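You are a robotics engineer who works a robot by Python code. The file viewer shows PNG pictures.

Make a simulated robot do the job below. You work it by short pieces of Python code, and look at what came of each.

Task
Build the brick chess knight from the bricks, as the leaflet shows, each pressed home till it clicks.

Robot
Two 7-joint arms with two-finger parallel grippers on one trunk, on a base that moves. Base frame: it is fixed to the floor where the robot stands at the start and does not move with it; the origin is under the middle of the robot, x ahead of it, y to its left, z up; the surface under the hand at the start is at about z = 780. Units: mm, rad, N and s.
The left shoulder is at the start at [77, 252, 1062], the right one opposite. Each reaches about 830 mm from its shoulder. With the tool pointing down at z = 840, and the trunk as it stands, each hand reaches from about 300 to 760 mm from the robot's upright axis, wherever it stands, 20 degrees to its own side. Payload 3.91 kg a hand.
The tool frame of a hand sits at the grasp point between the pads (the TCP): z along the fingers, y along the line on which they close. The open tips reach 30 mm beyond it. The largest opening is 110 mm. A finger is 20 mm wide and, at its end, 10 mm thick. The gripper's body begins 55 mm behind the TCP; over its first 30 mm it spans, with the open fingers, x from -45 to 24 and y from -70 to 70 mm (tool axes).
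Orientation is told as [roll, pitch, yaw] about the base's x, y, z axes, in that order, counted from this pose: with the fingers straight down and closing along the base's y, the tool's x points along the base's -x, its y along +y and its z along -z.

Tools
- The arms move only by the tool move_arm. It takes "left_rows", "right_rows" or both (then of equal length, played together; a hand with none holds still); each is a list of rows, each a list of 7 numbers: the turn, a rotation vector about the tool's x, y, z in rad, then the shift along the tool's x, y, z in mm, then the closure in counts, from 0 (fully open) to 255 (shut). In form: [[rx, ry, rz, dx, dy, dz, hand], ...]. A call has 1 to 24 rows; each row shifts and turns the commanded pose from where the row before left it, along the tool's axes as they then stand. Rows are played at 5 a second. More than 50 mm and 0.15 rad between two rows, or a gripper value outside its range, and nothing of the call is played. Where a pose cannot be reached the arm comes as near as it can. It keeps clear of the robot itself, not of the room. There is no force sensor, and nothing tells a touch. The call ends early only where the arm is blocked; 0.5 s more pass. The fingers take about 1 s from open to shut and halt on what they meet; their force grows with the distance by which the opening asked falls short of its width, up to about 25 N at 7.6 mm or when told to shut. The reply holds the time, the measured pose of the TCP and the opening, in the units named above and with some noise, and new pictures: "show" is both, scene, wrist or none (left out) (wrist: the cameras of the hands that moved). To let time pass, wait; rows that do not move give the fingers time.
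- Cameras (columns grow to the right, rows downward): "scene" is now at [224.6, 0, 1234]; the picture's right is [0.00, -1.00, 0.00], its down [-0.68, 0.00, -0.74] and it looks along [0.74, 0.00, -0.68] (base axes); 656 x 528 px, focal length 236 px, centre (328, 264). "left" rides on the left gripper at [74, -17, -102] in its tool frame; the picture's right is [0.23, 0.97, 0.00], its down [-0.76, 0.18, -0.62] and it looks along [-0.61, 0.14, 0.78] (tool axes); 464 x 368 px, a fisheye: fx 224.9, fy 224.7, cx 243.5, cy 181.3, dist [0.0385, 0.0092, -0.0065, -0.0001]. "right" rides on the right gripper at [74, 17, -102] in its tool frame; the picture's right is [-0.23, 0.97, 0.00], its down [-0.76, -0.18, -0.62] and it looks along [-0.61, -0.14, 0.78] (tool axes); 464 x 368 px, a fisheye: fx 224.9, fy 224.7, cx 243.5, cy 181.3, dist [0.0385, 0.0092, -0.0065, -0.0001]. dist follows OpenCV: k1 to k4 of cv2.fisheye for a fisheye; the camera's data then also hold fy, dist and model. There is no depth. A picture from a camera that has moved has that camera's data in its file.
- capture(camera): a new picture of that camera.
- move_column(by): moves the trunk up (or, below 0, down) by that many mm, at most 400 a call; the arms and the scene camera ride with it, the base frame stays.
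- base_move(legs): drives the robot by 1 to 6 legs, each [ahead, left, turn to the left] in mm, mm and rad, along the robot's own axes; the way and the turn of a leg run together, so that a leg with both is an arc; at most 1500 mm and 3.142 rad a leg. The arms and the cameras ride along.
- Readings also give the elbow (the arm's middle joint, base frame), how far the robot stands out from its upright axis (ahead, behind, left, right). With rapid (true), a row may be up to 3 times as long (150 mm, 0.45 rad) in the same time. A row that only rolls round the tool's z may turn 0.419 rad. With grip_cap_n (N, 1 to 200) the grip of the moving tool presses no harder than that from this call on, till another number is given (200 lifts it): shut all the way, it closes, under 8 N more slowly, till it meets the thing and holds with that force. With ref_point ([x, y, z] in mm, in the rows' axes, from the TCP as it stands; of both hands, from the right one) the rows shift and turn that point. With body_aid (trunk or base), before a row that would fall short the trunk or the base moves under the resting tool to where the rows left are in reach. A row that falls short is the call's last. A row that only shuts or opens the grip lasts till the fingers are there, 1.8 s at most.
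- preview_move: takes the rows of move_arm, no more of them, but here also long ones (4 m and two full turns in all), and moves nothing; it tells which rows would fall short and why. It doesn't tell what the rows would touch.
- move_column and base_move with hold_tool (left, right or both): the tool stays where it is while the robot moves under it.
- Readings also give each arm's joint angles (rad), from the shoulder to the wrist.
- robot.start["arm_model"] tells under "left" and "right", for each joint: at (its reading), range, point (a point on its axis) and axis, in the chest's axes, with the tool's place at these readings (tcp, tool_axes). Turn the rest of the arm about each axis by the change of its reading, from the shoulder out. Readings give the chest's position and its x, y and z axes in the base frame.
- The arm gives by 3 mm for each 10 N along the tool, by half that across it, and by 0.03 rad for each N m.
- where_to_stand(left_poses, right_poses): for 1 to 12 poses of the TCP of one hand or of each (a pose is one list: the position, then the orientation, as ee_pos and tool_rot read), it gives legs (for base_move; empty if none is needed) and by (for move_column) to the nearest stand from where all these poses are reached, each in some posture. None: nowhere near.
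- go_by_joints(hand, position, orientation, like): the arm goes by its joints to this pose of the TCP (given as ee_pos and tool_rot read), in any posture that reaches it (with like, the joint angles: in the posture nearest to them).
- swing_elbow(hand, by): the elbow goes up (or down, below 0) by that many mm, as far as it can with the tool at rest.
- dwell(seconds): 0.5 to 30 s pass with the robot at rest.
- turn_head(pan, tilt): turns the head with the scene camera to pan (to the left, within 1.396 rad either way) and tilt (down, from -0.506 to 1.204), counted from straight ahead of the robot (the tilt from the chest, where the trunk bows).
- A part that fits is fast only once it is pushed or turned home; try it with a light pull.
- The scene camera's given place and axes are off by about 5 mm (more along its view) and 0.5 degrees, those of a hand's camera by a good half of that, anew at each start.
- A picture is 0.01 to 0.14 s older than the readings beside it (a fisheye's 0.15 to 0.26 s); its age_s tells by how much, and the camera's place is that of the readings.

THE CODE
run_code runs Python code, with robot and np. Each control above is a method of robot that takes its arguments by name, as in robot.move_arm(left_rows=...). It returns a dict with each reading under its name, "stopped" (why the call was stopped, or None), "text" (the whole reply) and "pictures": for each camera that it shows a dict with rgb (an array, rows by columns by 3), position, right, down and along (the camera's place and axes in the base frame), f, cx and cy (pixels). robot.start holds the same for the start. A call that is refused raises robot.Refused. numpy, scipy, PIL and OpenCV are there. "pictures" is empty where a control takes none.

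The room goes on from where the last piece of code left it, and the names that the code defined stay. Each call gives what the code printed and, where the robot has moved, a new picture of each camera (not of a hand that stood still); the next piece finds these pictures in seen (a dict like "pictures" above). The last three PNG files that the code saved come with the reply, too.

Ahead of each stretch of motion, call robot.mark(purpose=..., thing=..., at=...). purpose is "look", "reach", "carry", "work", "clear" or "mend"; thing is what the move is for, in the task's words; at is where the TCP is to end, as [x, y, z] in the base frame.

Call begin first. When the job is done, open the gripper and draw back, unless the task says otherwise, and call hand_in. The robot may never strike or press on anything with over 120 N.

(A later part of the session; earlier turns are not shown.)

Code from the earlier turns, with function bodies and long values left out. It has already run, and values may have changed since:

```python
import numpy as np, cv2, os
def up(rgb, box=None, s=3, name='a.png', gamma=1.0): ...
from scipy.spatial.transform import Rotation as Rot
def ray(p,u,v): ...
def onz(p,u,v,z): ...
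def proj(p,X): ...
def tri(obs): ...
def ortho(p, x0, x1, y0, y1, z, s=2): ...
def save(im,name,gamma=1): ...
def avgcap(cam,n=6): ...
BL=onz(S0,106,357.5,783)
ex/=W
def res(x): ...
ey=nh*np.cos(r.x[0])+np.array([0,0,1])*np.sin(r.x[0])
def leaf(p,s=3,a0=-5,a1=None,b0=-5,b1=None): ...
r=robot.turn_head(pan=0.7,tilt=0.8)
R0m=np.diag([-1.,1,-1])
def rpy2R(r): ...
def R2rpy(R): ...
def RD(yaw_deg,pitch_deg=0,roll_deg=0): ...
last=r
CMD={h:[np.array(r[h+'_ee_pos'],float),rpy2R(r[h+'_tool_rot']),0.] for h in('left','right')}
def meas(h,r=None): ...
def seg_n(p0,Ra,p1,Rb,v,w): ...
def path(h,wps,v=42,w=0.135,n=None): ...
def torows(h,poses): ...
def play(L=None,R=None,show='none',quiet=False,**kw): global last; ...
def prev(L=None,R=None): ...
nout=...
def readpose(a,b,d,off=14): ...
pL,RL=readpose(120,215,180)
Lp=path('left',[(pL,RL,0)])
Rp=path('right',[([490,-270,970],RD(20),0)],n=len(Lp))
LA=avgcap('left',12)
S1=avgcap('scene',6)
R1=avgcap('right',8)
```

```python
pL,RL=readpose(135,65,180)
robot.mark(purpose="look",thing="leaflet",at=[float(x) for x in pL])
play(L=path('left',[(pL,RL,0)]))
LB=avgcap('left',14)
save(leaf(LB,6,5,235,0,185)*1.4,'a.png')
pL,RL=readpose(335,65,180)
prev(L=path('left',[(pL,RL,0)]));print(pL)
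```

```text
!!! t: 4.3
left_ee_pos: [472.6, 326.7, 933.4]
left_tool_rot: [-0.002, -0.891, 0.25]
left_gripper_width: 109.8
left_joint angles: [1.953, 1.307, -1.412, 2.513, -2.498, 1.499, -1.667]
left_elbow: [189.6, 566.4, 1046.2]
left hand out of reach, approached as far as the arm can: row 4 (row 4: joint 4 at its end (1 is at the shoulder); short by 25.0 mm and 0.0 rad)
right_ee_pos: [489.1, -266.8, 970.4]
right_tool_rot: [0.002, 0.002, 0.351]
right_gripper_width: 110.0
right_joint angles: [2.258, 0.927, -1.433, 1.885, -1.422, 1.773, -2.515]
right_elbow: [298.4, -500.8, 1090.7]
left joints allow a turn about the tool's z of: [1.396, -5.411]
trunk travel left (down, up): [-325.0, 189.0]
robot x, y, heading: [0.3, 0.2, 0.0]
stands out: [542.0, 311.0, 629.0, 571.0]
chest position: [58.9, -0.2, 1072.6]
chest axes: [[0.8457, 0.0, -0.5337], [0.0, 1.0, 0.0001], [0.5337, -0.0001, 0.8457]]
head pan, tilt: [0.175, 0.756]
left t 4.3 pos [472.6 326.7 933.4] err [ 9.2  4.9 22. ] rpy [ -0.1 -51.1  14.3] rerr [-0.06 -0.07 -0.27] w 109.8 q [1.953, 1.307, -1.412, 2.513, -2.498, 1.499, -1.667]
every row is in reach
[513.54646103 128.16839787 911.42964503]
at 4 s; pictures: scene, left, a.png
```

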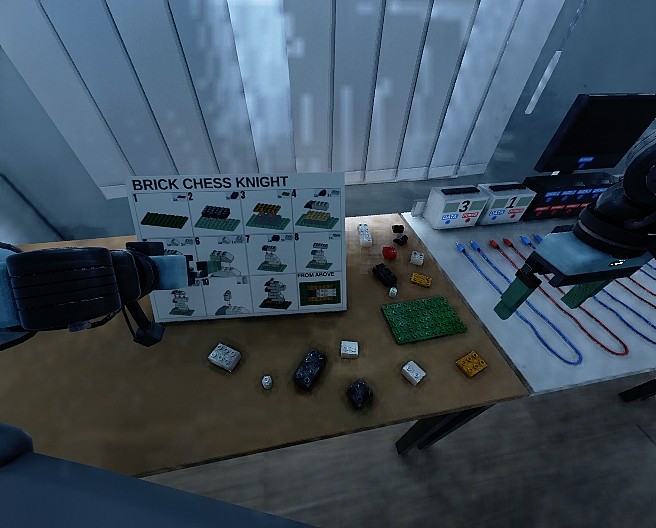

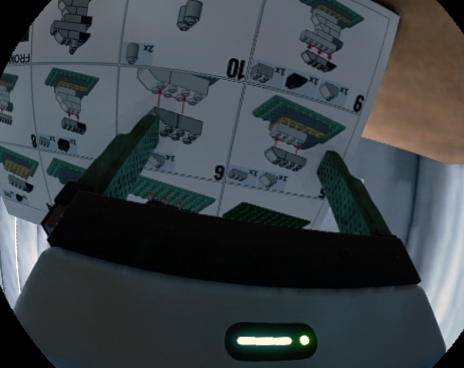

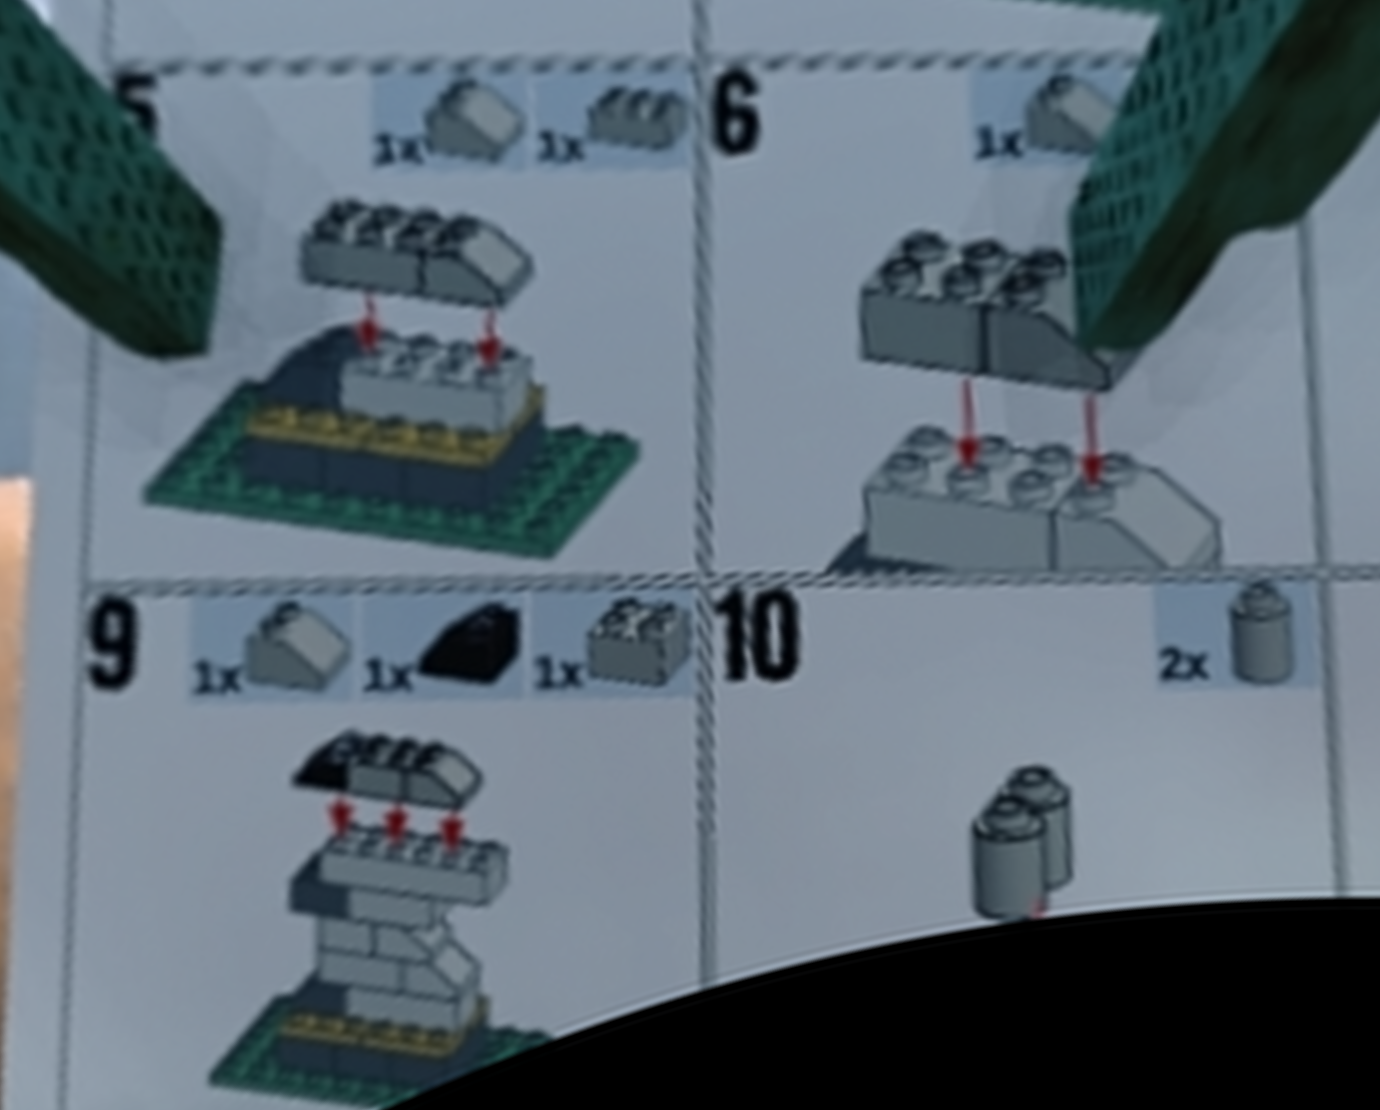

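```python
pL,RL=readpose(330,58,178)
robot.mark(purpose="look",thing="leaflet",at=[float(x) for x in pL])
play(L=path('left',[(pL,RL,0)]))
LC=avgcap('left',14)
save(leaf(LC,6,200,425,0,190)*1.4,'a.png')
save(leaf(LC,6,100,325,0,120)*1.4,'b.png')
```

```text
left t 5.8 pos [520.9 135.  926.3] err [ 9.7  2.3 22.1] rpy [  0.2 -51.1  14.6] rerr [ 0.12 -0.02  0.19] w 109.8 q [2.18, 0.572, -1.662, 2.227, -2.433, 1.784, -1.297]
at 6 s; pictures: scene, left, a.png, b.png
```

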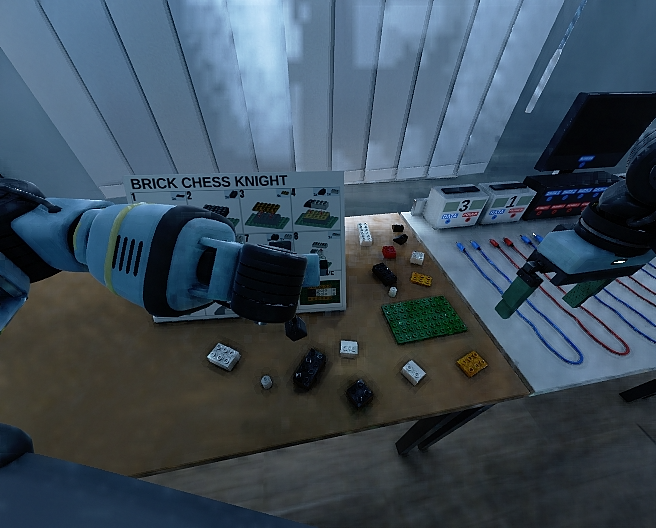

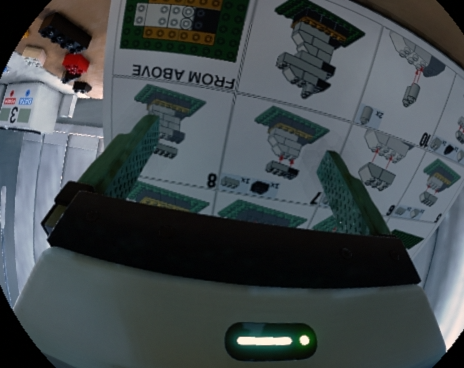

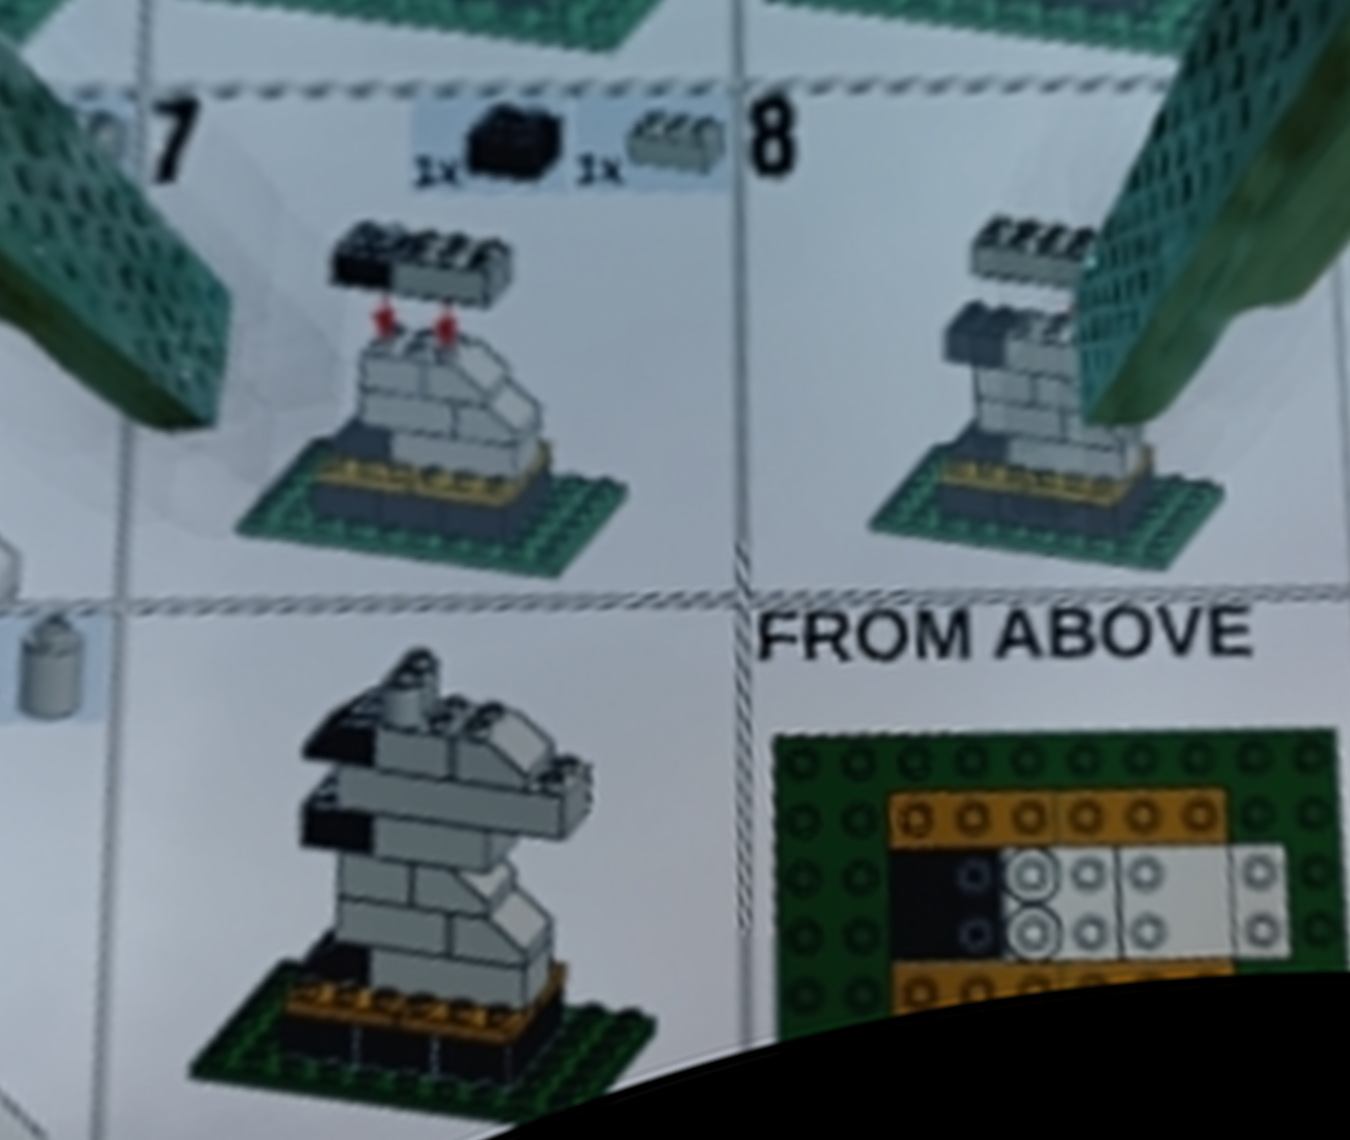

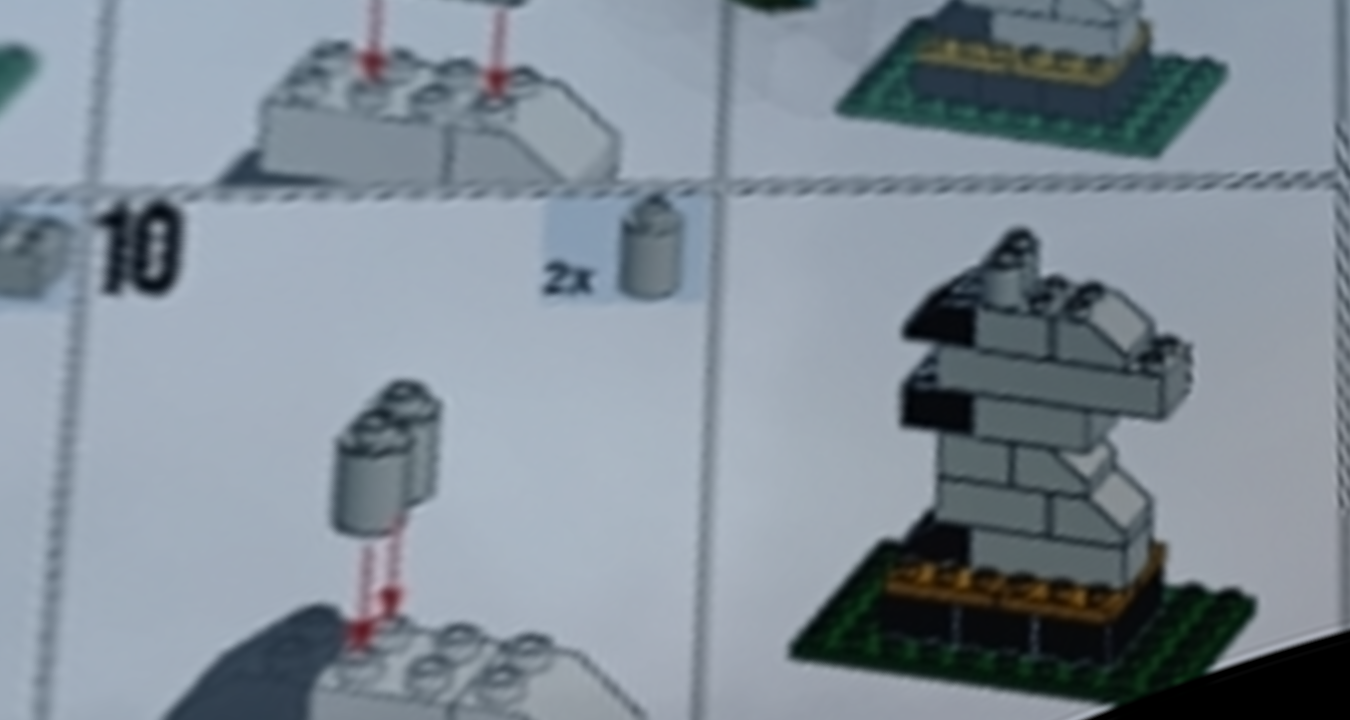

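```python
def sync(h):
    p,Rm=meas(h); CMD[h][0]=p; CMD[h][1]=Rm
sync('left')
_play=play
def play(L=None,R=None,**kw):
    r=_play(L=L,R=R,**kw)
    if r['stopped'] or 'short' in r['text']:
        for h,v in (('left',L),('right',R)):
            if v: sync(h)
    return r
S2=avgcap('scene',8)
save(np.vstack([leaf(LA,6,205,420,180,275)*1.4,leaf(S2,6,205,420,180,275)*1.5]),'a.png')
save(cv2.resize(LC['rgb'][0:130,0:130],None,fx=8,fy=8,interpolation=cv2.INTER_CUBIC)[::-1,::-1],'b.png',0.7)
def campose(h,cam,Rr): return np.array(cam,float)-Rr@np.array([74,-17 if h=='left' else 17,-102.])
RR=RD(45,-22); pR=campose('right',[645,-150,1060],RR); print(pR)
prev(R=path('right',[(pR,RR,0)]))
```

```text
[732.55500659 -86.48662398 993.14813475]
right hand would fall short: row 6, 7, 8 (row 6: joint 7 at its end (1 is at the shoulder); short by 16.0 mm and 0.035 rad; another posture of the arm reaches the last pose; with body_aid the robot looks for a place from which the rows are in reach)
at 6 s; pictures: scene, a.png, b.png
```

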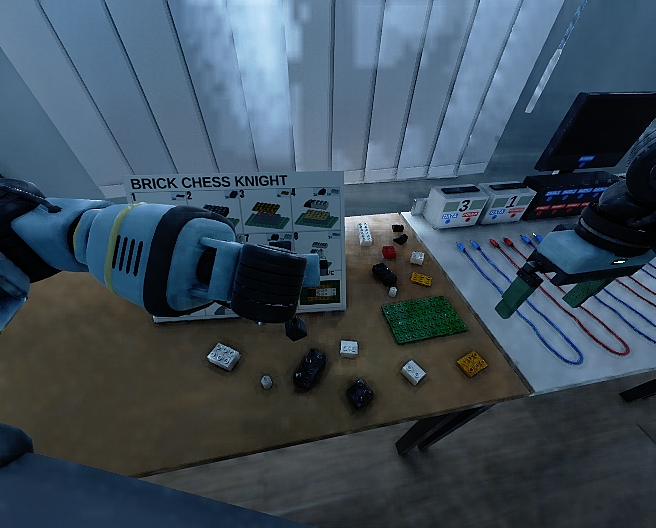

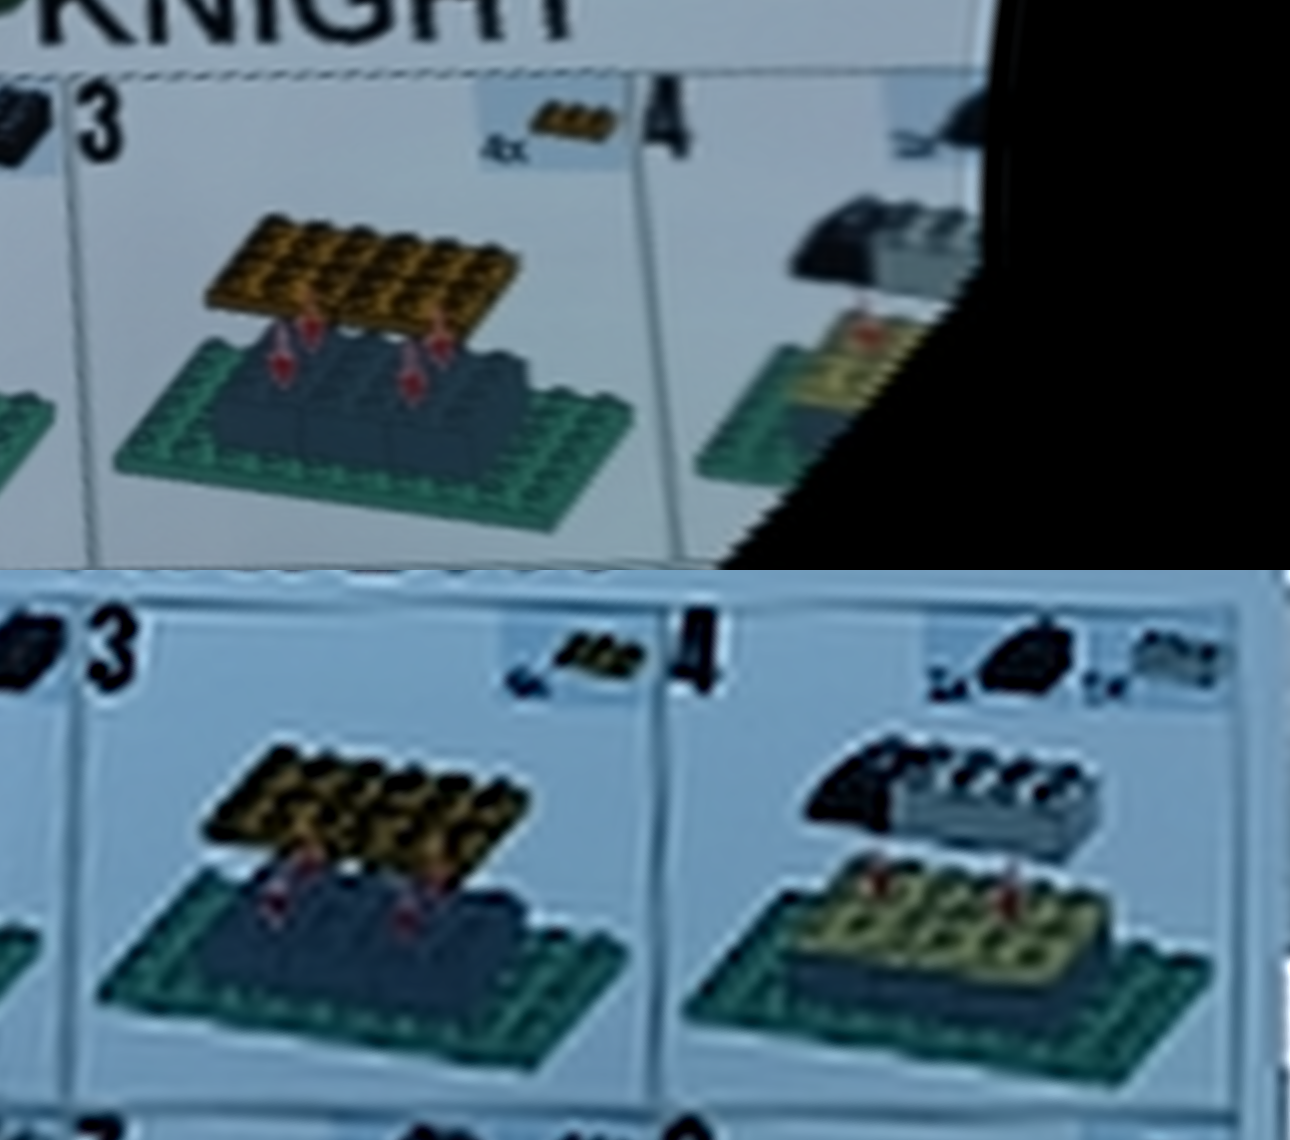

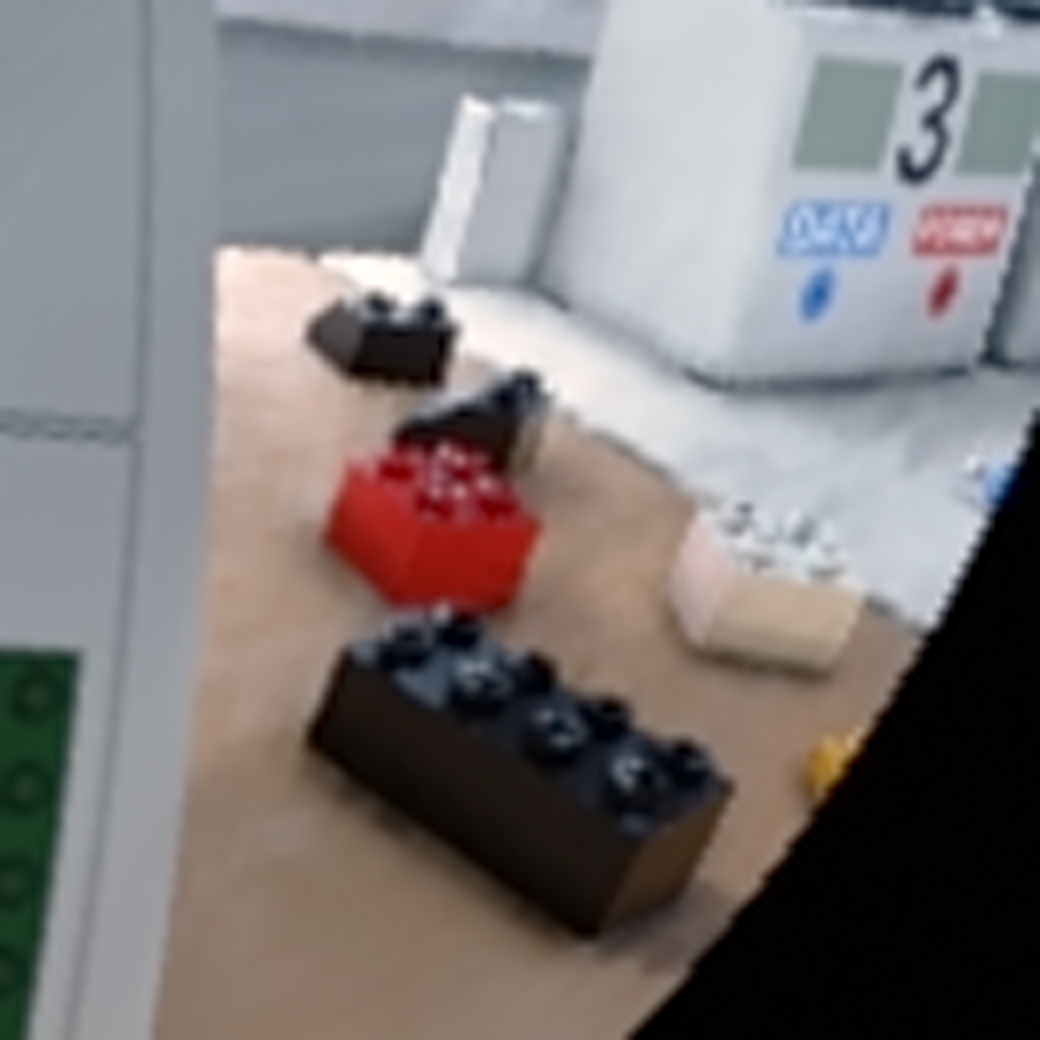

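```python
for yaw,pit,rol,cam in [(15,-15,15,[670,-130,1050]),(10,-15,20,[670,-130,1050]),(10,-20,15,[660,-130,1050]),(5,-20,20,[660,-130,1030])]:
    RR=RD(yaw,pit,rol); pR=campose('right',cam,RR); print(pR.round(), (pR+RR@[0,100,-70]).round(),(pR+RR@[0,65,30]).round())
    prev(R=path('right',[(pR,RR,0)]))
```

```text
[762. -95. 970.] [ 719.  -25. 1060.] [747. -26. 958.]
right hand would fall short: row 8 (row 8: joint 7 at its end (1 is at the shoulder); short by 42.0 mm and 0.052 rad; no clear posture reaches the last pose from here; it does with the base 100.0 mm ahead and 0.0 to the left; it does with the tool turned by [0.157, -0.471, -0.14] rad about the base axes; with body_aid the robot looks for a place from which the rows are in reach)
[763. -94. 971.] [ 725.  -30. 1068.] [752. -24. 965.]
right hand would fall short: row 8 (row 8: joint 7 at its end (1 is at the shoulder); short by 32.0 mm and 0.035 rad; no clear posture reaches the last pose from here; it does with the base 100.0 mm ahead and 0.0 to the left; it does with the tool turned by [0.14, -0.471, -0.175] rad about the base axes; with body_aid the robot looks for a place from which the rows are in reach)
[ 761. -102.  979.] [ 716.  -30. 1066.] [753. -32. 967.]
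right hand would fall short: row 8 (row 8: joint 7 at its end (1 is at the shoulder); short by 5.0 mm and 0.0 rad; another posture of the arm reaches the last pose; with body_aid the robot looks for a place from which the rows are in reach)
[ 762. -102.  960.] [ 722.  -35. 1054.] [758. -31. 954.]
every row is in reach
at 6 s; pictures: scene
```

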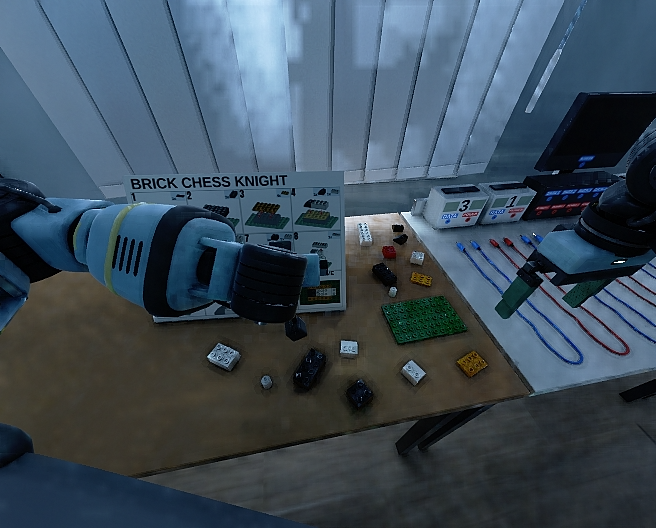

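```python
robot.mark(purpose="look",thing="bricks behind the leaflet",at=[float(x) for x in pR])
play(R=path('right',[(pR,RR,0)]))
R2=avgcap('right',12)
save(cv2.resize(R2['rgb'],None,fx=3,fy=3,interpolation=cv2.INTER_CUBIC)[::-1,::-1],'a.png',0.7)
save(ortho(R2,480,1050,-280,480,795,1.8),'b.png',0.7)
```

```text
right t 7.9 pos [ 761.7 -100.3  957.1] err [-0.6  1.8 -2.7] rpy [ 20.1 -20.    5.2] rerr [0.05 0.01 0.17] w 110.0 q [2.187, 0.077, -1.335, 0.436, -1.506, 1.302, -2.958]
at 8 s; pictures: scene, right, a.png, b.png
```

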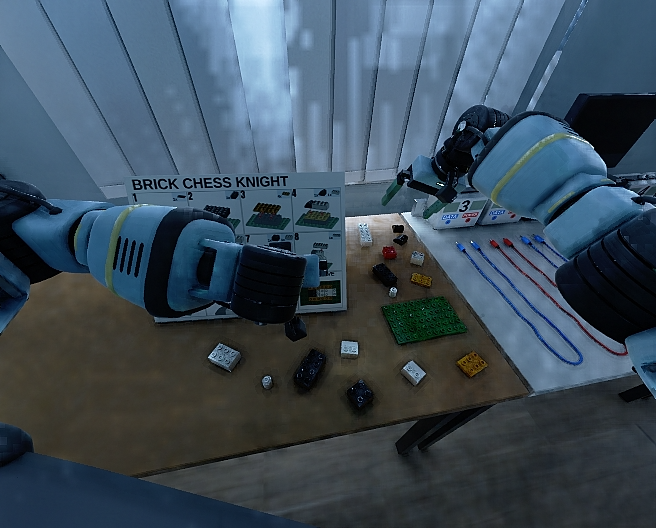

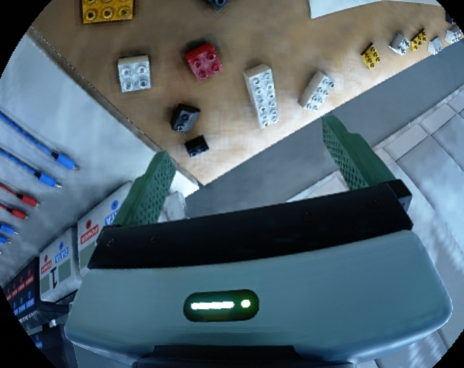

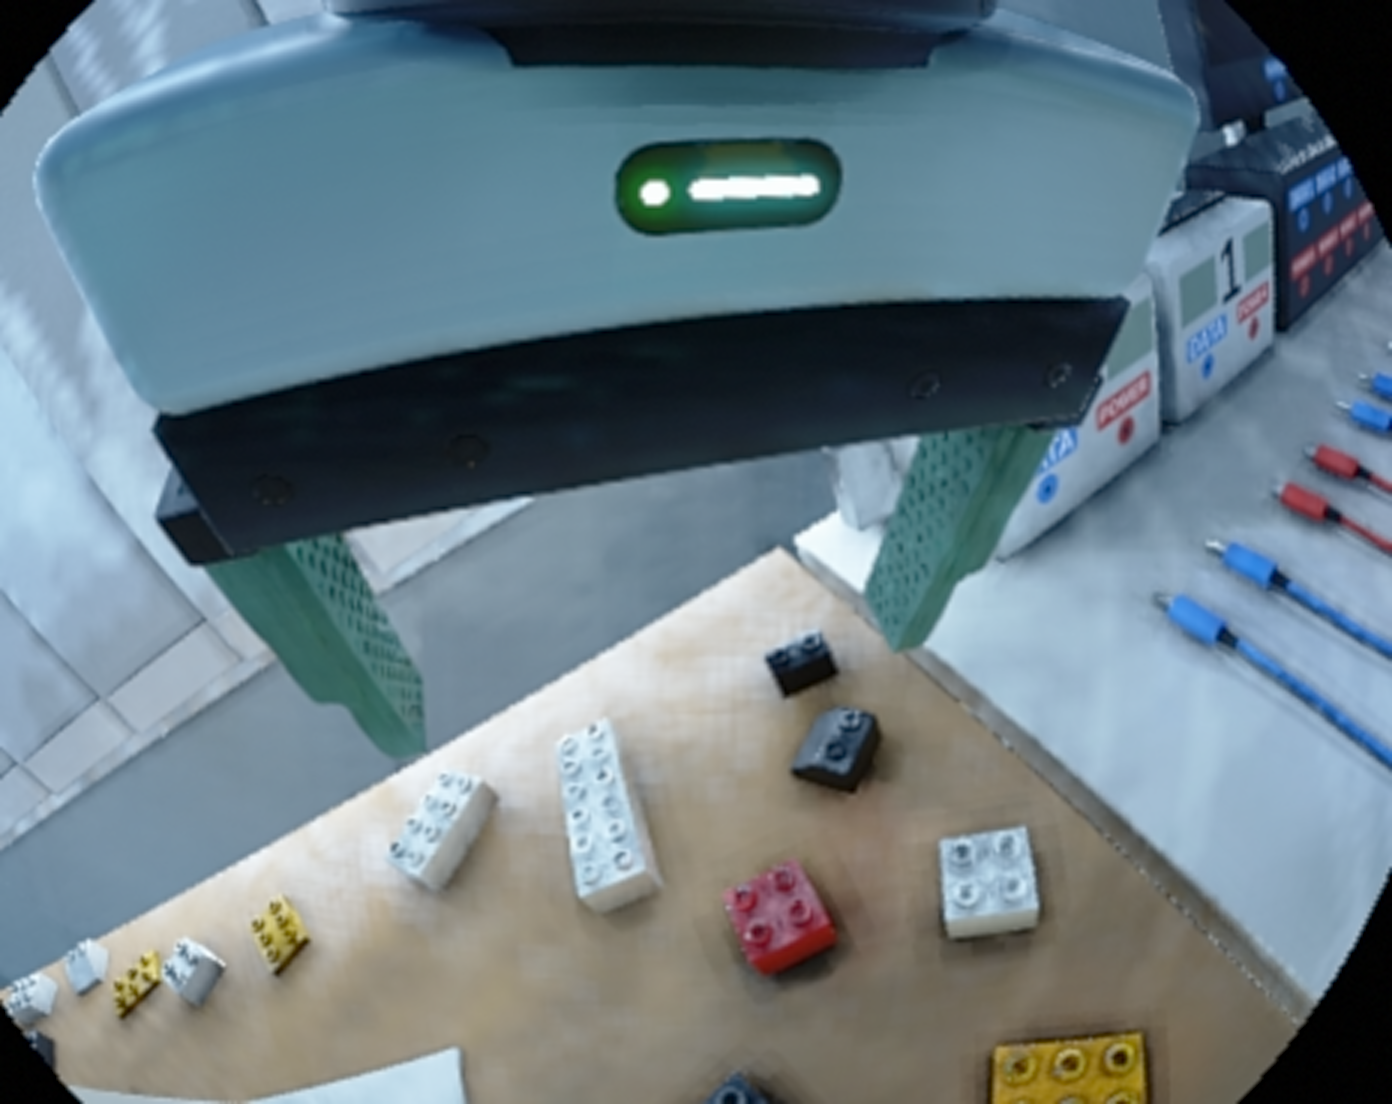

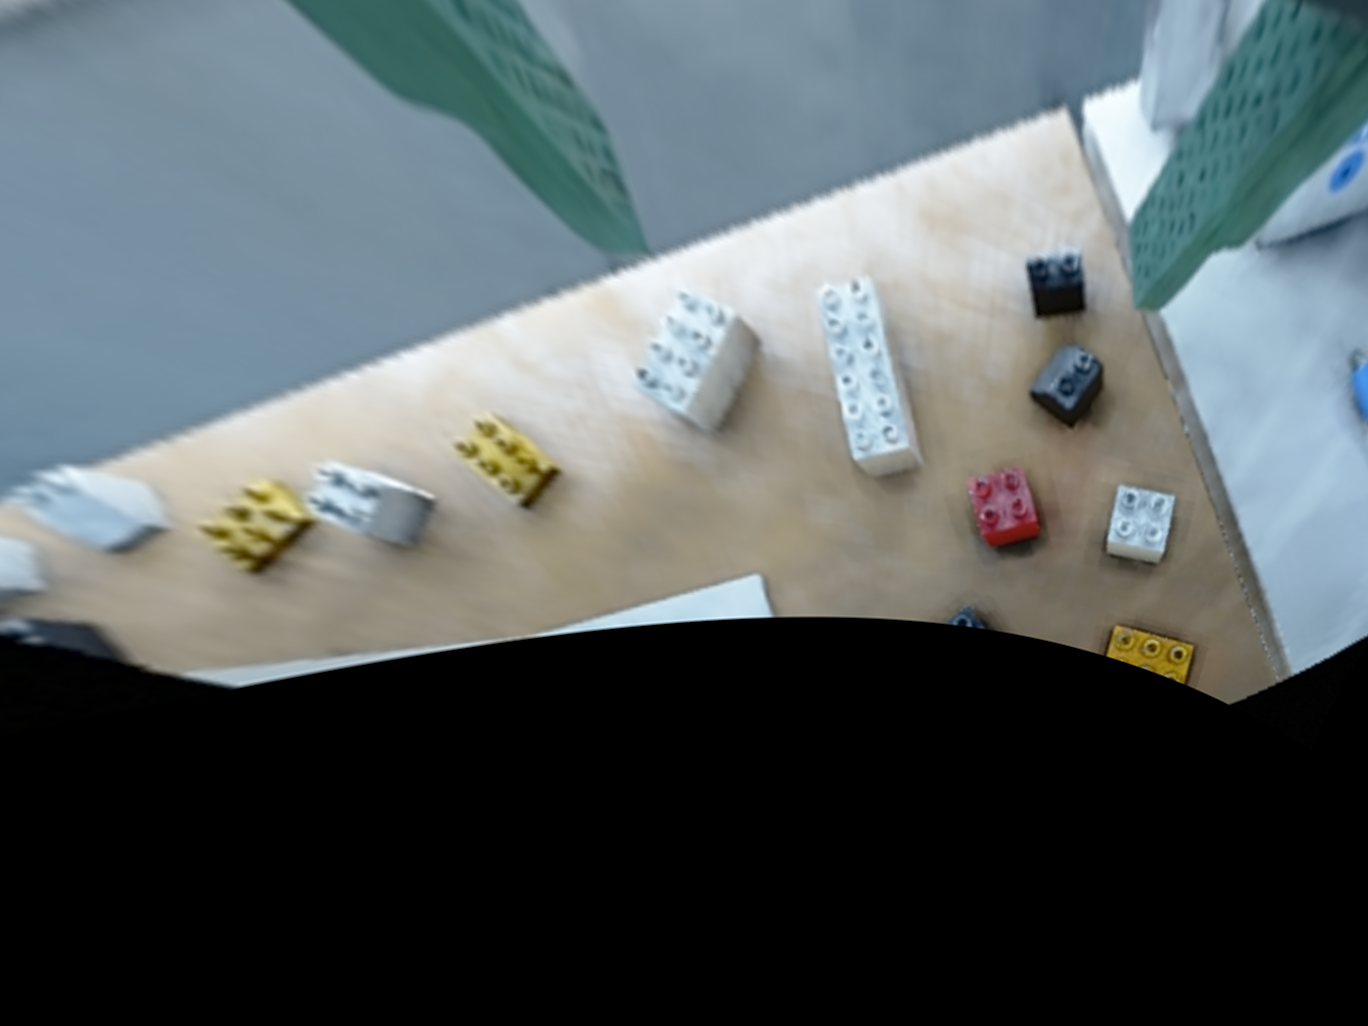

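```python
B0=dict(w24=(850,97),y3=(800,190),w22b=(772,280),y4=(765,325),ws3=(775,430),w23b=(735,490),k24c=(690,470),ks2=(890,-100),w26=(840,10))
for n,(x,y) in B0.items():
    for h in('right','left'):
        o=robot.where_to_stand(**{h+'_poses':[[x,y,812,0,0,-0.5 if h=='right' else 1.0]]})
        print(n,h,o['text'].replace('\n',' | '))
```

```text
w24 right legs: [[225.0, 0.0, 0.0], [0.0, 0.0, 0.524]] | by: 0.0
w24 left legs: [[150.0, -75.0, 0.0], [0.0, 0.0, -0.524]] | by: 0.0
y3 right legs: [[150.0, 150.0, 0.0], [0.0, 0.0, 0.524]] | by: 0.0
y3 left legs: [[150.0, 0.0, 0.0], [0.0, 0.0, -0.262]] | by: 0.0
w22b right legs: [[150.0, 225.0, 0.0], [0.0, 0.0, 0.524]] | by: 0.0
w22b left legs: [[150.0, 0.0, 0.0], [0.0, 0.0, -0.262]] | by: 0.0
y4 right legs: [[150.0, 225.0, 0.0], [0.0, 0.0, 0.524]] | by: 0.0
y4 left legs: [[150.0, 0.0, 0.0], [0.0, 0.0, -0.262]] | by: 0.0
ws3 right legs: [[75.0, 225.0, 0.0], [0.0, 0.0, 1.047]] | by: 0.0
ws3 left legs: [[150.0, 75.0, 0.0], [0.0, 0.0, -0.262]] | by: 0.0
w23b right legs: [[75.0, 450.0, 0.0], [0.0, 0.0, 0.524]] | by: 0.0
w23b left legs: [[150.0, 150.0, 0.0]] | by: 0.0
k24c right legs: [[75.0, 375.0, 0.0], [0.0, 0.0, 0.524]] | by: 0.0
k24c left legs: [[150.0, 0.0, 0.0]] | by: 0.0
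ks2 right legs: [[225.0, 0.0, 0.0], [0.0, 0.0, 0.524]] | by: 0.0
ks2 left legs: [[150.0, -150.0, 0.0], [0.0, 0.0, -1.047]] | by: 0.0
w26 right legs: [[225.0, 75.0, 0.0], [0.0, 0.0, 0.262]] | by: 0.0
w26 left legs: [[150.0, -75.0, 0.0], [0.0, 0.0, -0.524]] | by: 0.0
at 8 s; pictures: scene
```

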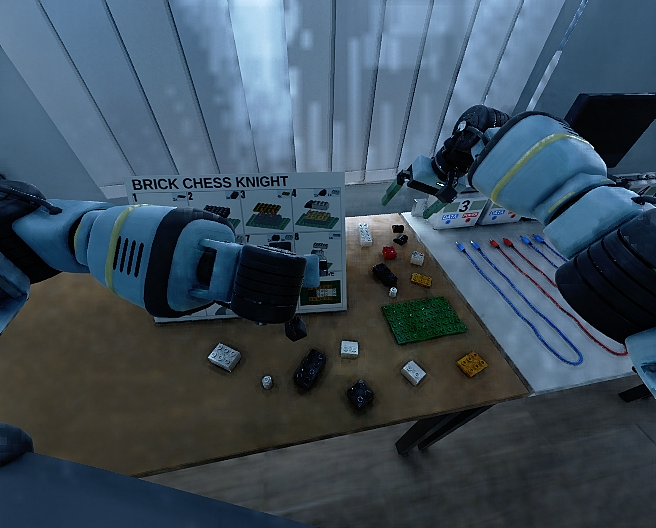

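```python
tn=np.array([0.94,0.342]); 
for d in (880,920,960,1000,1050,1100,1200):
    for h in('right','left'):
        x,y=np.array([772,280])+tn*(d-821)
        o=robot.where_to_stand(**{h+'_poses':[[x,y,812,0,0,-0.5 if h=='right' else 1.0]]})
        lg=o.get('legs')
        print(d,h,o['text'].replace('\n',' | '), None if not lg else round(float(np.dot(lg[0][:2],tn))))
```

```text
880 right legs: [[150.0, 150.0, 0.0], [0.0, 0.0, 1.047]] | by: 100.0 192
880 left legs: [[150.0, 0.0, 0.0], [0.0, 0.0, -0.524]] | by: 0.0 141
920 right legs: [[150.0, 300.0, 0.0], [0.0, 0.0, 1.047]] | by: 100.0 244
920 left legs: [[225.0, 0.0, 0.0], [0.0, 0.0, -0.524]] | by: 100.0 212
960 right legs: [[150.0, 300.0, 0.0], [0.0, 0.0, 1.047]] | by: 100.0 244
960 left legs: [[225.0, 0.0, 0.0], [0.0, 0.0, -0.524]] | by: 100.0 212
1000 right legs: [[150.0, 300.0, 0.0], [0.0, 0.0, 1.047]] | by: 100.0 244
1000 left legs: [[225.0, 0.0, 0.0], [0.0, 0.0, -0.524]] | by: 100.0 212
1050 right legs: None | by: None None
1050 left legs: None | by: None None
1100 right legs: None | by: None None
1100 left legs: None | by: None None
1200 right legs: None | by: None None
1200 left legs: None | by: None None
at 8 s; pictures: scene
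```

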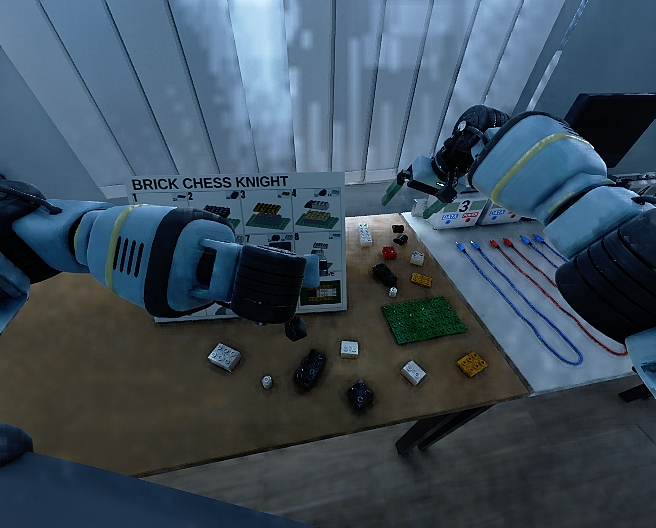

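```python
import time
print(os.cpu_count())
G=dict(P=16.,gap=0.1,H=19.2,sr=4.8,sh=3.6,hr=3.0,lip=3.4)
def T_(x,y,z,yaw=0):
    T=np.eye(4);c,s=np.cos(np.radians(yaw)),np.sin(np.radians(yaw));T[:2,:2]=[[c,-s],[s,c]];T[:3,3]=[x,y,z];return T
def TpR(p,R): T=np.eye(4);T[:3,:3]=R;T[:3,3]=p;return T
def Tv(v): return TpR(v[:3],Rot.from_rotvec(np.radians(v[3:6])).as_matrix())
def subdiv(poly,step=12):
    out=[]
    for a,b in zip(poly,np.roll(poly,-1,0)):
        k=max(1,int(np.linalg.norm(b-a)/step)); out+= [a+(b-a)*i/k for i in range(k)]
    return np.array(out)
ANG=np.linspace(0,2*np.pi,24,endpoint=False); CS=np.stack([np.cos(ANG),np.sin(ANG),0*ANG],-1)
# kind: ('b',nx,ny,h)  ('s',2,2,h) slope falling to local +x  ('r',1,1,h); origin = bottom centre
def prims(kind):
    t,nx,ny,h=kind; Pp=G['P']; a=nx*Pp/2-G['gap']; b=ny*Pp/2-G['gap']; F=[];studs=[]
    if t=='b': prof=[(-a,0),(a,0),(a,h),(-a,h)]
    if t=='s': prof=[(-a,0),(a,0),(a,G['lip']),(0,h),(-a,h)]
    if t in'bs':
        pr=np.array(prof,float)
        for sgn in(-1,1): F.append((subdiv(np.array([[x,sgn*b,z] for x,z in pr])),np.array([0,sgn,0.]),'y%d'%sgn))
        for i in range(1,len(pr)):
            p,q=pr[i],pr[(i+1)%len(pr)]; d=q-p; n=np.array([d[1],0,-d[0]]);n/=np.linalg.norm(n)
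            F.append((subdiv(np.array([[p[0],-b,p[1]],[q[0],-b,q[1]],[q[0],b,q[1]],[p[0],b,p[1]]])),n,'top' if n[2]>.99 else 'f%d'%i))
    else:
        for j in range(24):
            c0,c1=CS[j]*a,CS[(j+1)%24]*a; n=(c0+c1);n/=np.linalg.norm(n)
            F.append((np.array([c0,c1,c1+[0,0,h],c0+[0,0,h]]),n,'c%d'%(j//3)))
        F.append((CS*a+[0,0,h],np.array([0,0,1.]),'top'))
    for i in range(nx):
        if t=='s' and i==1: continue
        for j in range(ny): studs.append([(i-(nx-1)/2)*Pp,(j-(ny-1)/2)*Pp,h])
    return F,np.array(studs)
_pc={}
def getprims(kind):
    k=(kind,tuple(G.values()))
    if k not in _pc:_pc[k]=prims(kind)
    return _pc[k]
def render(p,parts,box,ss=4):
    """parts: list of (name,kind,T); returns label image, names"""
    x0,y0,x1,y1=box; lab=np.zeros(((y1-y0)*ss,(x1-x0)*ss),np.uint8); names={'bg':0}; C=np.array(p['position'])
    def px(X): return np.round(((proj(p,X)-[x0,y0]+0.5)*ss-0.5)*16).astype(np.int32)
    def L(n): return names.setdefault(n,len(names))
    order=sorted(parts,key=lambda q:(round(q[2][2,3]/3),-np.linalg.norm(q[2][:2,3]-C[:2])))
    for name,kind,T in order:
        F,st=getprims(kind);Rm=T[:3,:3];t=T[:3,3]
        for poly,n,fn in F:
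            X=poly@Rm.T+t; l=L(name+':'+fn)
            if (Rm@n)@(C-X[0])>0: cv2.fillPoly(lab,[px(X)],l,shift=4)
        Sx=st@Rm.T+t; up_=Rm[:,2]*G['sh']; ring=CS@Rm.T
        Sx=Sx[np.argsort(-np.linalg.norm(Sx-C,axis=1))]
        b=px(Sx[:,None]+ring*G['sr']);tp=px(Sx[:,None]+up_+ring*G['sr']);hl=px(Sx[:,None]+up_+ring*G['hr']);hb=px(Sx[:,None]+ring*G['hr'])
        ls,lt,lh,lb=L(name+':ss'),L(name+':st'),L(name+':sh'),L(name+':sb')
        for i in range(len(Sx)):
            cv2.fillConvexPoly(lab,cv2.convexHull(np.vstack([b[i],tp[i]])),ls,shift=4)
            cv2.fillConvexPoly(lab,tp[i],lt,shift=4); cv2.fillConvexPoly(lab,hl[i],lh,shift=4)
            ar,q=cv2.intersectConvexConvex(cv2.convexHull(hl[i]).astype(np.float32),cv2.convexHull(hb[i]).astype(np.float32))
            if ar>0 and q is not None: cv2.fillConvexPoly(lab,np.round(q).astype(np.int32),lb,shift=4)
    return lab,names
def bbox(p,parts,m=6):
    X=np.vstack([np.vstack([f[0] for f in getprims(k)[0]])@T[:3,:3].T+T[:3,3] for n,k,T in parts]); uv=proj(p,X)
    h,w=p['rgb'].shape[:2]
    return (int(max(0,uv[:,0].min()-m)),int(max(0,uv[:,1].min()-m-2)),int(min(w,uv[:,0].max()+m+1)),int(min(h,uv[:,1].max()+m+3)))
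def overlay(p,parts,box=None,s=6,gain=None,gamma=0.65,flip=None,both=True):
    box=box or bbox(p,parts,10); x0,y0,x1,y1=box
    im=np.clip(cv2.resize(p['rgb'][y0:y1,x0:x1].astype(np.float32),None,fx=s,fy=s,interpolation=cv2.INTER_CUBIC),0,255)
    gain=gain or 245/np.percentile(im,99.7); im=255*np.clip(im*gain/255,0,1)**gamma
    lab,nm=render(p,parts,box,s)
    for n,l in nm.items():
        if n.endswith(':sb'): lab[lab==l]=nm[n[:-2]+'sh']
    e=np.zeros(lab.shape,bool);e[1:]|=lab[1:]!=lab[:-1];e[:,1:]|=lab[:,1:]!=lab[:,:-1]
    o=im.copy();o[e]=0.35*o[e]+0.65*np.array([255,40,255])
    if flip is None: flip=p.get('model')=='fisheye'
    if flip: im=im[::-1,::-1];o=o[::-1,::-1]
    return np.hstack([im,o]) if both else o
GP=('b',10,6,6.4)
Tg=T_(560,-143,780,-69)
save(overlay(R1,[('g',GP,Tg)],s=5),'a.png');save(overlay(S1,[('g',GP,Tg)],s=6),'b.png')
```

```text
2
at 8 s; pictures: a.png, b.png
```

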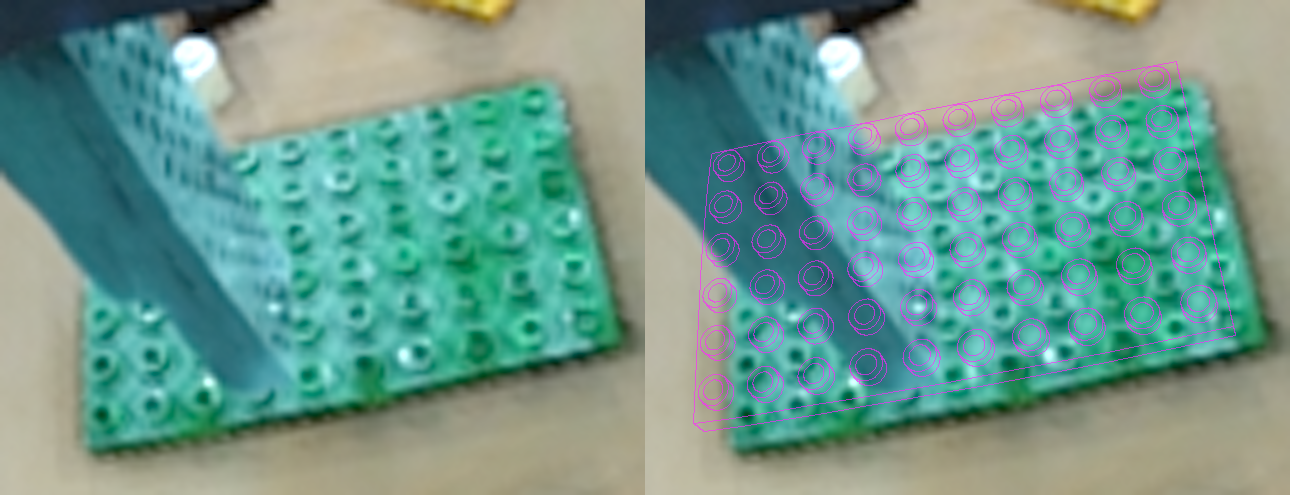

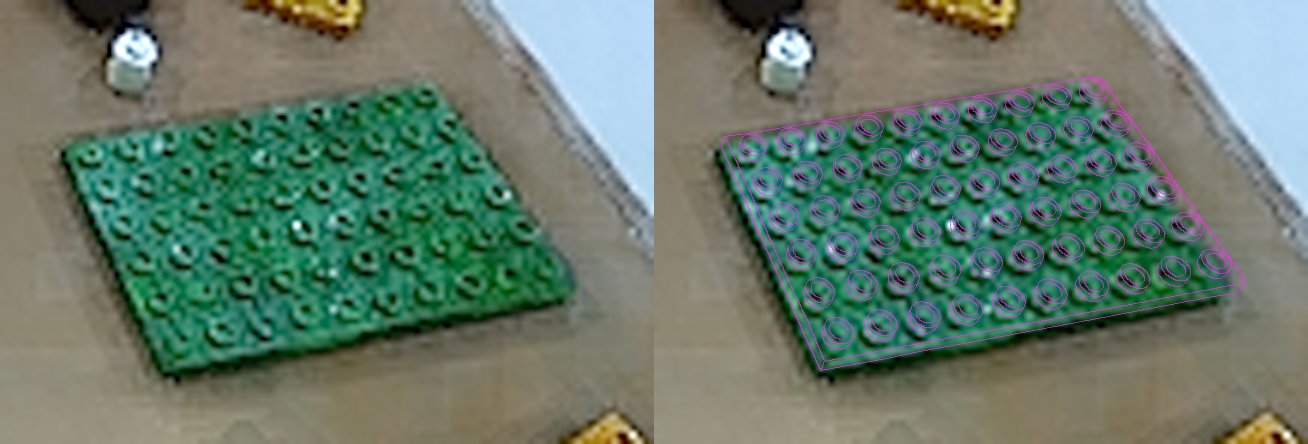

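```python
def basis(p,parts,box,sig,ss=4,names=None):
    lab,nm=render(p,parts,box,ss); h,w=lab.shape[0]//ss,lab.shape[1]//ss
    names=names or list(nm)
    idx=(np.arange(h*ss)[:,None]//ss*w+np.arange(w*ss)[None]//ss)
    cov=np.bincount((idx*len(nm)+lab).ravel(),minlength=h*w*len(nm)).reshape(h,w,len(nm)).astype(np.float32)/ss**2
    B=np.stack([cov[...,nm[n]] if n in nm else np.zeros((h,w),np.float32) for n in names],-1)
    B=np.ascontiguousarray(B)
    return cv2.GaussianBlur(B,(0,0),sig).reshape(h,w,-1),names
def hp(A,M,s):
    if s is None: return A
    return A-cv2.GaussianBlur(A*M[...,None],(0,0),s).reshape(A.shape)/np.maximum(cv2.GaussianBlur(M,(0,0),s),1e-3)[...,None]
def fit(fn,x0,steps,views,sigs=(2.2,1.0),iters=5,hps=5,verbose=False,prior=None,gam=0.6):
    """fn(x)->list of (cam,parts) per view; views: list of dict(mask=,box=,psf=)"""
    x=np.array(x0,float);steps=np.array(steps,float); n=len(x)
    for sig in sigs:
        sc=fn(x);D=[]
        for (p,parts),v in zip(sc,views):
            box=v.get('box') or bbox(p,parts,int(4+2*sig));X0,Y0,X1,Y1=box; psf=v.get('psf',0.9 if p.get('model')=='fisheye' else 0.45)
            I=255*(np.clip(p['rgb'][Y0:Y1,X0:X1].astype(np.float32),0,255)/255)**gam
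            M=np.ones(I.shape[:2],np.float32) if v.get('mask') is None else v['mask'][Y0:Y1,X0:X1].astype(np.float32)
            lab,_=render(p,parts,box,1); k=int(3+2*sig)
            M=M*cv2.dilate((lab>0).astype(np.uint8),cv2.getStructuringElement(cv2.MORPH_ELLIPSE,(2*k+1,2*k+1)))
            ex_=np.sqrt(max(sig**2-0.9**2,0.3**2)); I=cv2.GaussianBlur(I*M[...,None],(0,0),ex_)/np.maximum(cv2.GaussianBlur(M,(0,0),ex_),1e-3)[...,None]
            D.append((box,hp(I,M,hps*max(1,sig/1.3)),M,np.hypot(psf,ex_)))
        for it in range(iters):
            sc=fn(x);dsc=[(fn(x+steps[i]*np.eye(n)[i]),fn(x-steps[i]*np.eye(n)[i])) for i in range(n)]
            Hh=np.zeros((n,n));g=np.zeros(n);rms=[]
            for vi,((p,parts),(box,I,M,sg)) in enumerate(zip(sc,D)):
                hs=hps*max(1,sig/1.3)
                B,names=basis(p,parts,box,sg); m=M>0.5; A=hp(B,M,hs)[m].astype(float); y=I[m].astype(float); w=np.ones(len(y))
                for _ in range(3):
                    N=(A*w[:,None]).T@A+0.02*np.eye(A.shape[1]); c=np.linalg.solve(N,(A*w[:,None]).T@y); e=y-A@c
                    en=np.linalg.norm(e,axis=1); s=np.median(en)+1e-6; w=1/(1+(en/(2.5*s))**2)
                J=np.zeros((n,)+y.shape)
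                for i in range(n):
                    if 'free' in views[vi] and i not in views[vi]['free']: continue
                    Bp,_=basis(*dsc[i][0][vi],box,sg,names=names);Bm,_=basis(*dsc[i][1][vi],box,sg,names=names)
                    d=hp(((Bp-Bm)@c.astype(np.float32))/np.float32(2*steps[i]),M,hs)[m]
                    J[i]=d-A@np.linalg.solve(N,(A*w[:,None]).T@d)
                Jf=(J*np.sqrt(w)[None,:,None]).reshape(n,-1)/s; ef=(e*np.sqrt(w)[:,None]).ravel()/s
                kk=views[vi].get('wt',1)/(12*sg**2)
                Hh+=kk*Jf@Jf.T;g+=kk*Jf@ef;rms.append(round(float(1-(w*en**2).sum()/(w*(y**2).sum(1)).sum()),2))
            if prior is not None:
                Pm=np.diag(1/np.array(prior[1],float)**2);Hh+=Pm;g+=Pm@(np.array(prior[0])-x)
            dx=np.linalg.solve(Hh+1e-6*np.eye(n),g); sc_=np.max(np.abs(dx)/steps/(8*sig)); dx/=max(1,sc_); x+=dx
            if verbose: print(sig,x.round(2),rms)
            if np.max(np.abs(dx)/steps)<0.1: break
    return x,np.sqrt(np.diag(np.linalg.inv(Hh+1e-6*np.eye(n)))),rms
ZT=780.
K=dict(k24=('b',4,2,19.2),w24=('b',4,2,19.2),y=('b',3,2,6.4),b23=('b',3,2,19.2),b22=('b',2,2,19.2),b26=('b',6,2,19.2),sl=('s',2,2,19.2),rd=('r',1,1,19.2))
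def fitflat(p,kind,x0,z=None,mask=None,sigs=(2.2,1.0),**kw):
    z=ZT if z is None else z
    return fit(lambda x:[(p,[('o',kind,T_(x[0],x[1],z,x[2]))])],x0,[.4,.4,1.],[dict(mask=mask)],sigs=sigs,**kw)
t0=time.time()
xs,sd,q=fitflat(S1,K['k24'],[675,-52,31]);print(xs,sd,q)
xg,sd,q=fitflat(S1,GP,[556,-141,-69]);print(xg,sd,q,time.time()-t0)
save(overlay(S1,[('o',K['k24'],T_(xs[0],xs[1],ZT,xs[2]))],s=12),'a.png');save(overlay(S1,[('g',GP,T_(xg[0],xg[1],ZT,xg[2]))],s=6),'b.png')
def W2C(w): return float(np.clip(255*(1-w/110),0,255))
Rp=path('right',[([705,-105,930],RD(-115),W2C(75)),([672,-58,885],RD(-149),W2C(64))],w=0.148)
print(len(Rp));prev(R=Rp)
```

```text
[670.27478245 -54.17127248  36.44680488] [0.27304067 0.18734694 0.63854316] [0.78]
[ 555.50028098 -139.67657042  -68.53212265] [0.06470624 0.07085256 0.08032016] [0.59] 0.8292920589447021
20
right hand would fall short: row 15 (row 15: the arm is stretched; short by 3.0 mm and 0.14 rad; another posture of the arm reaches the last pose; with body_aid the robot looks for a place from which the rows are in reach)
at 8 s; pictures: scene, a.png, b.png
```

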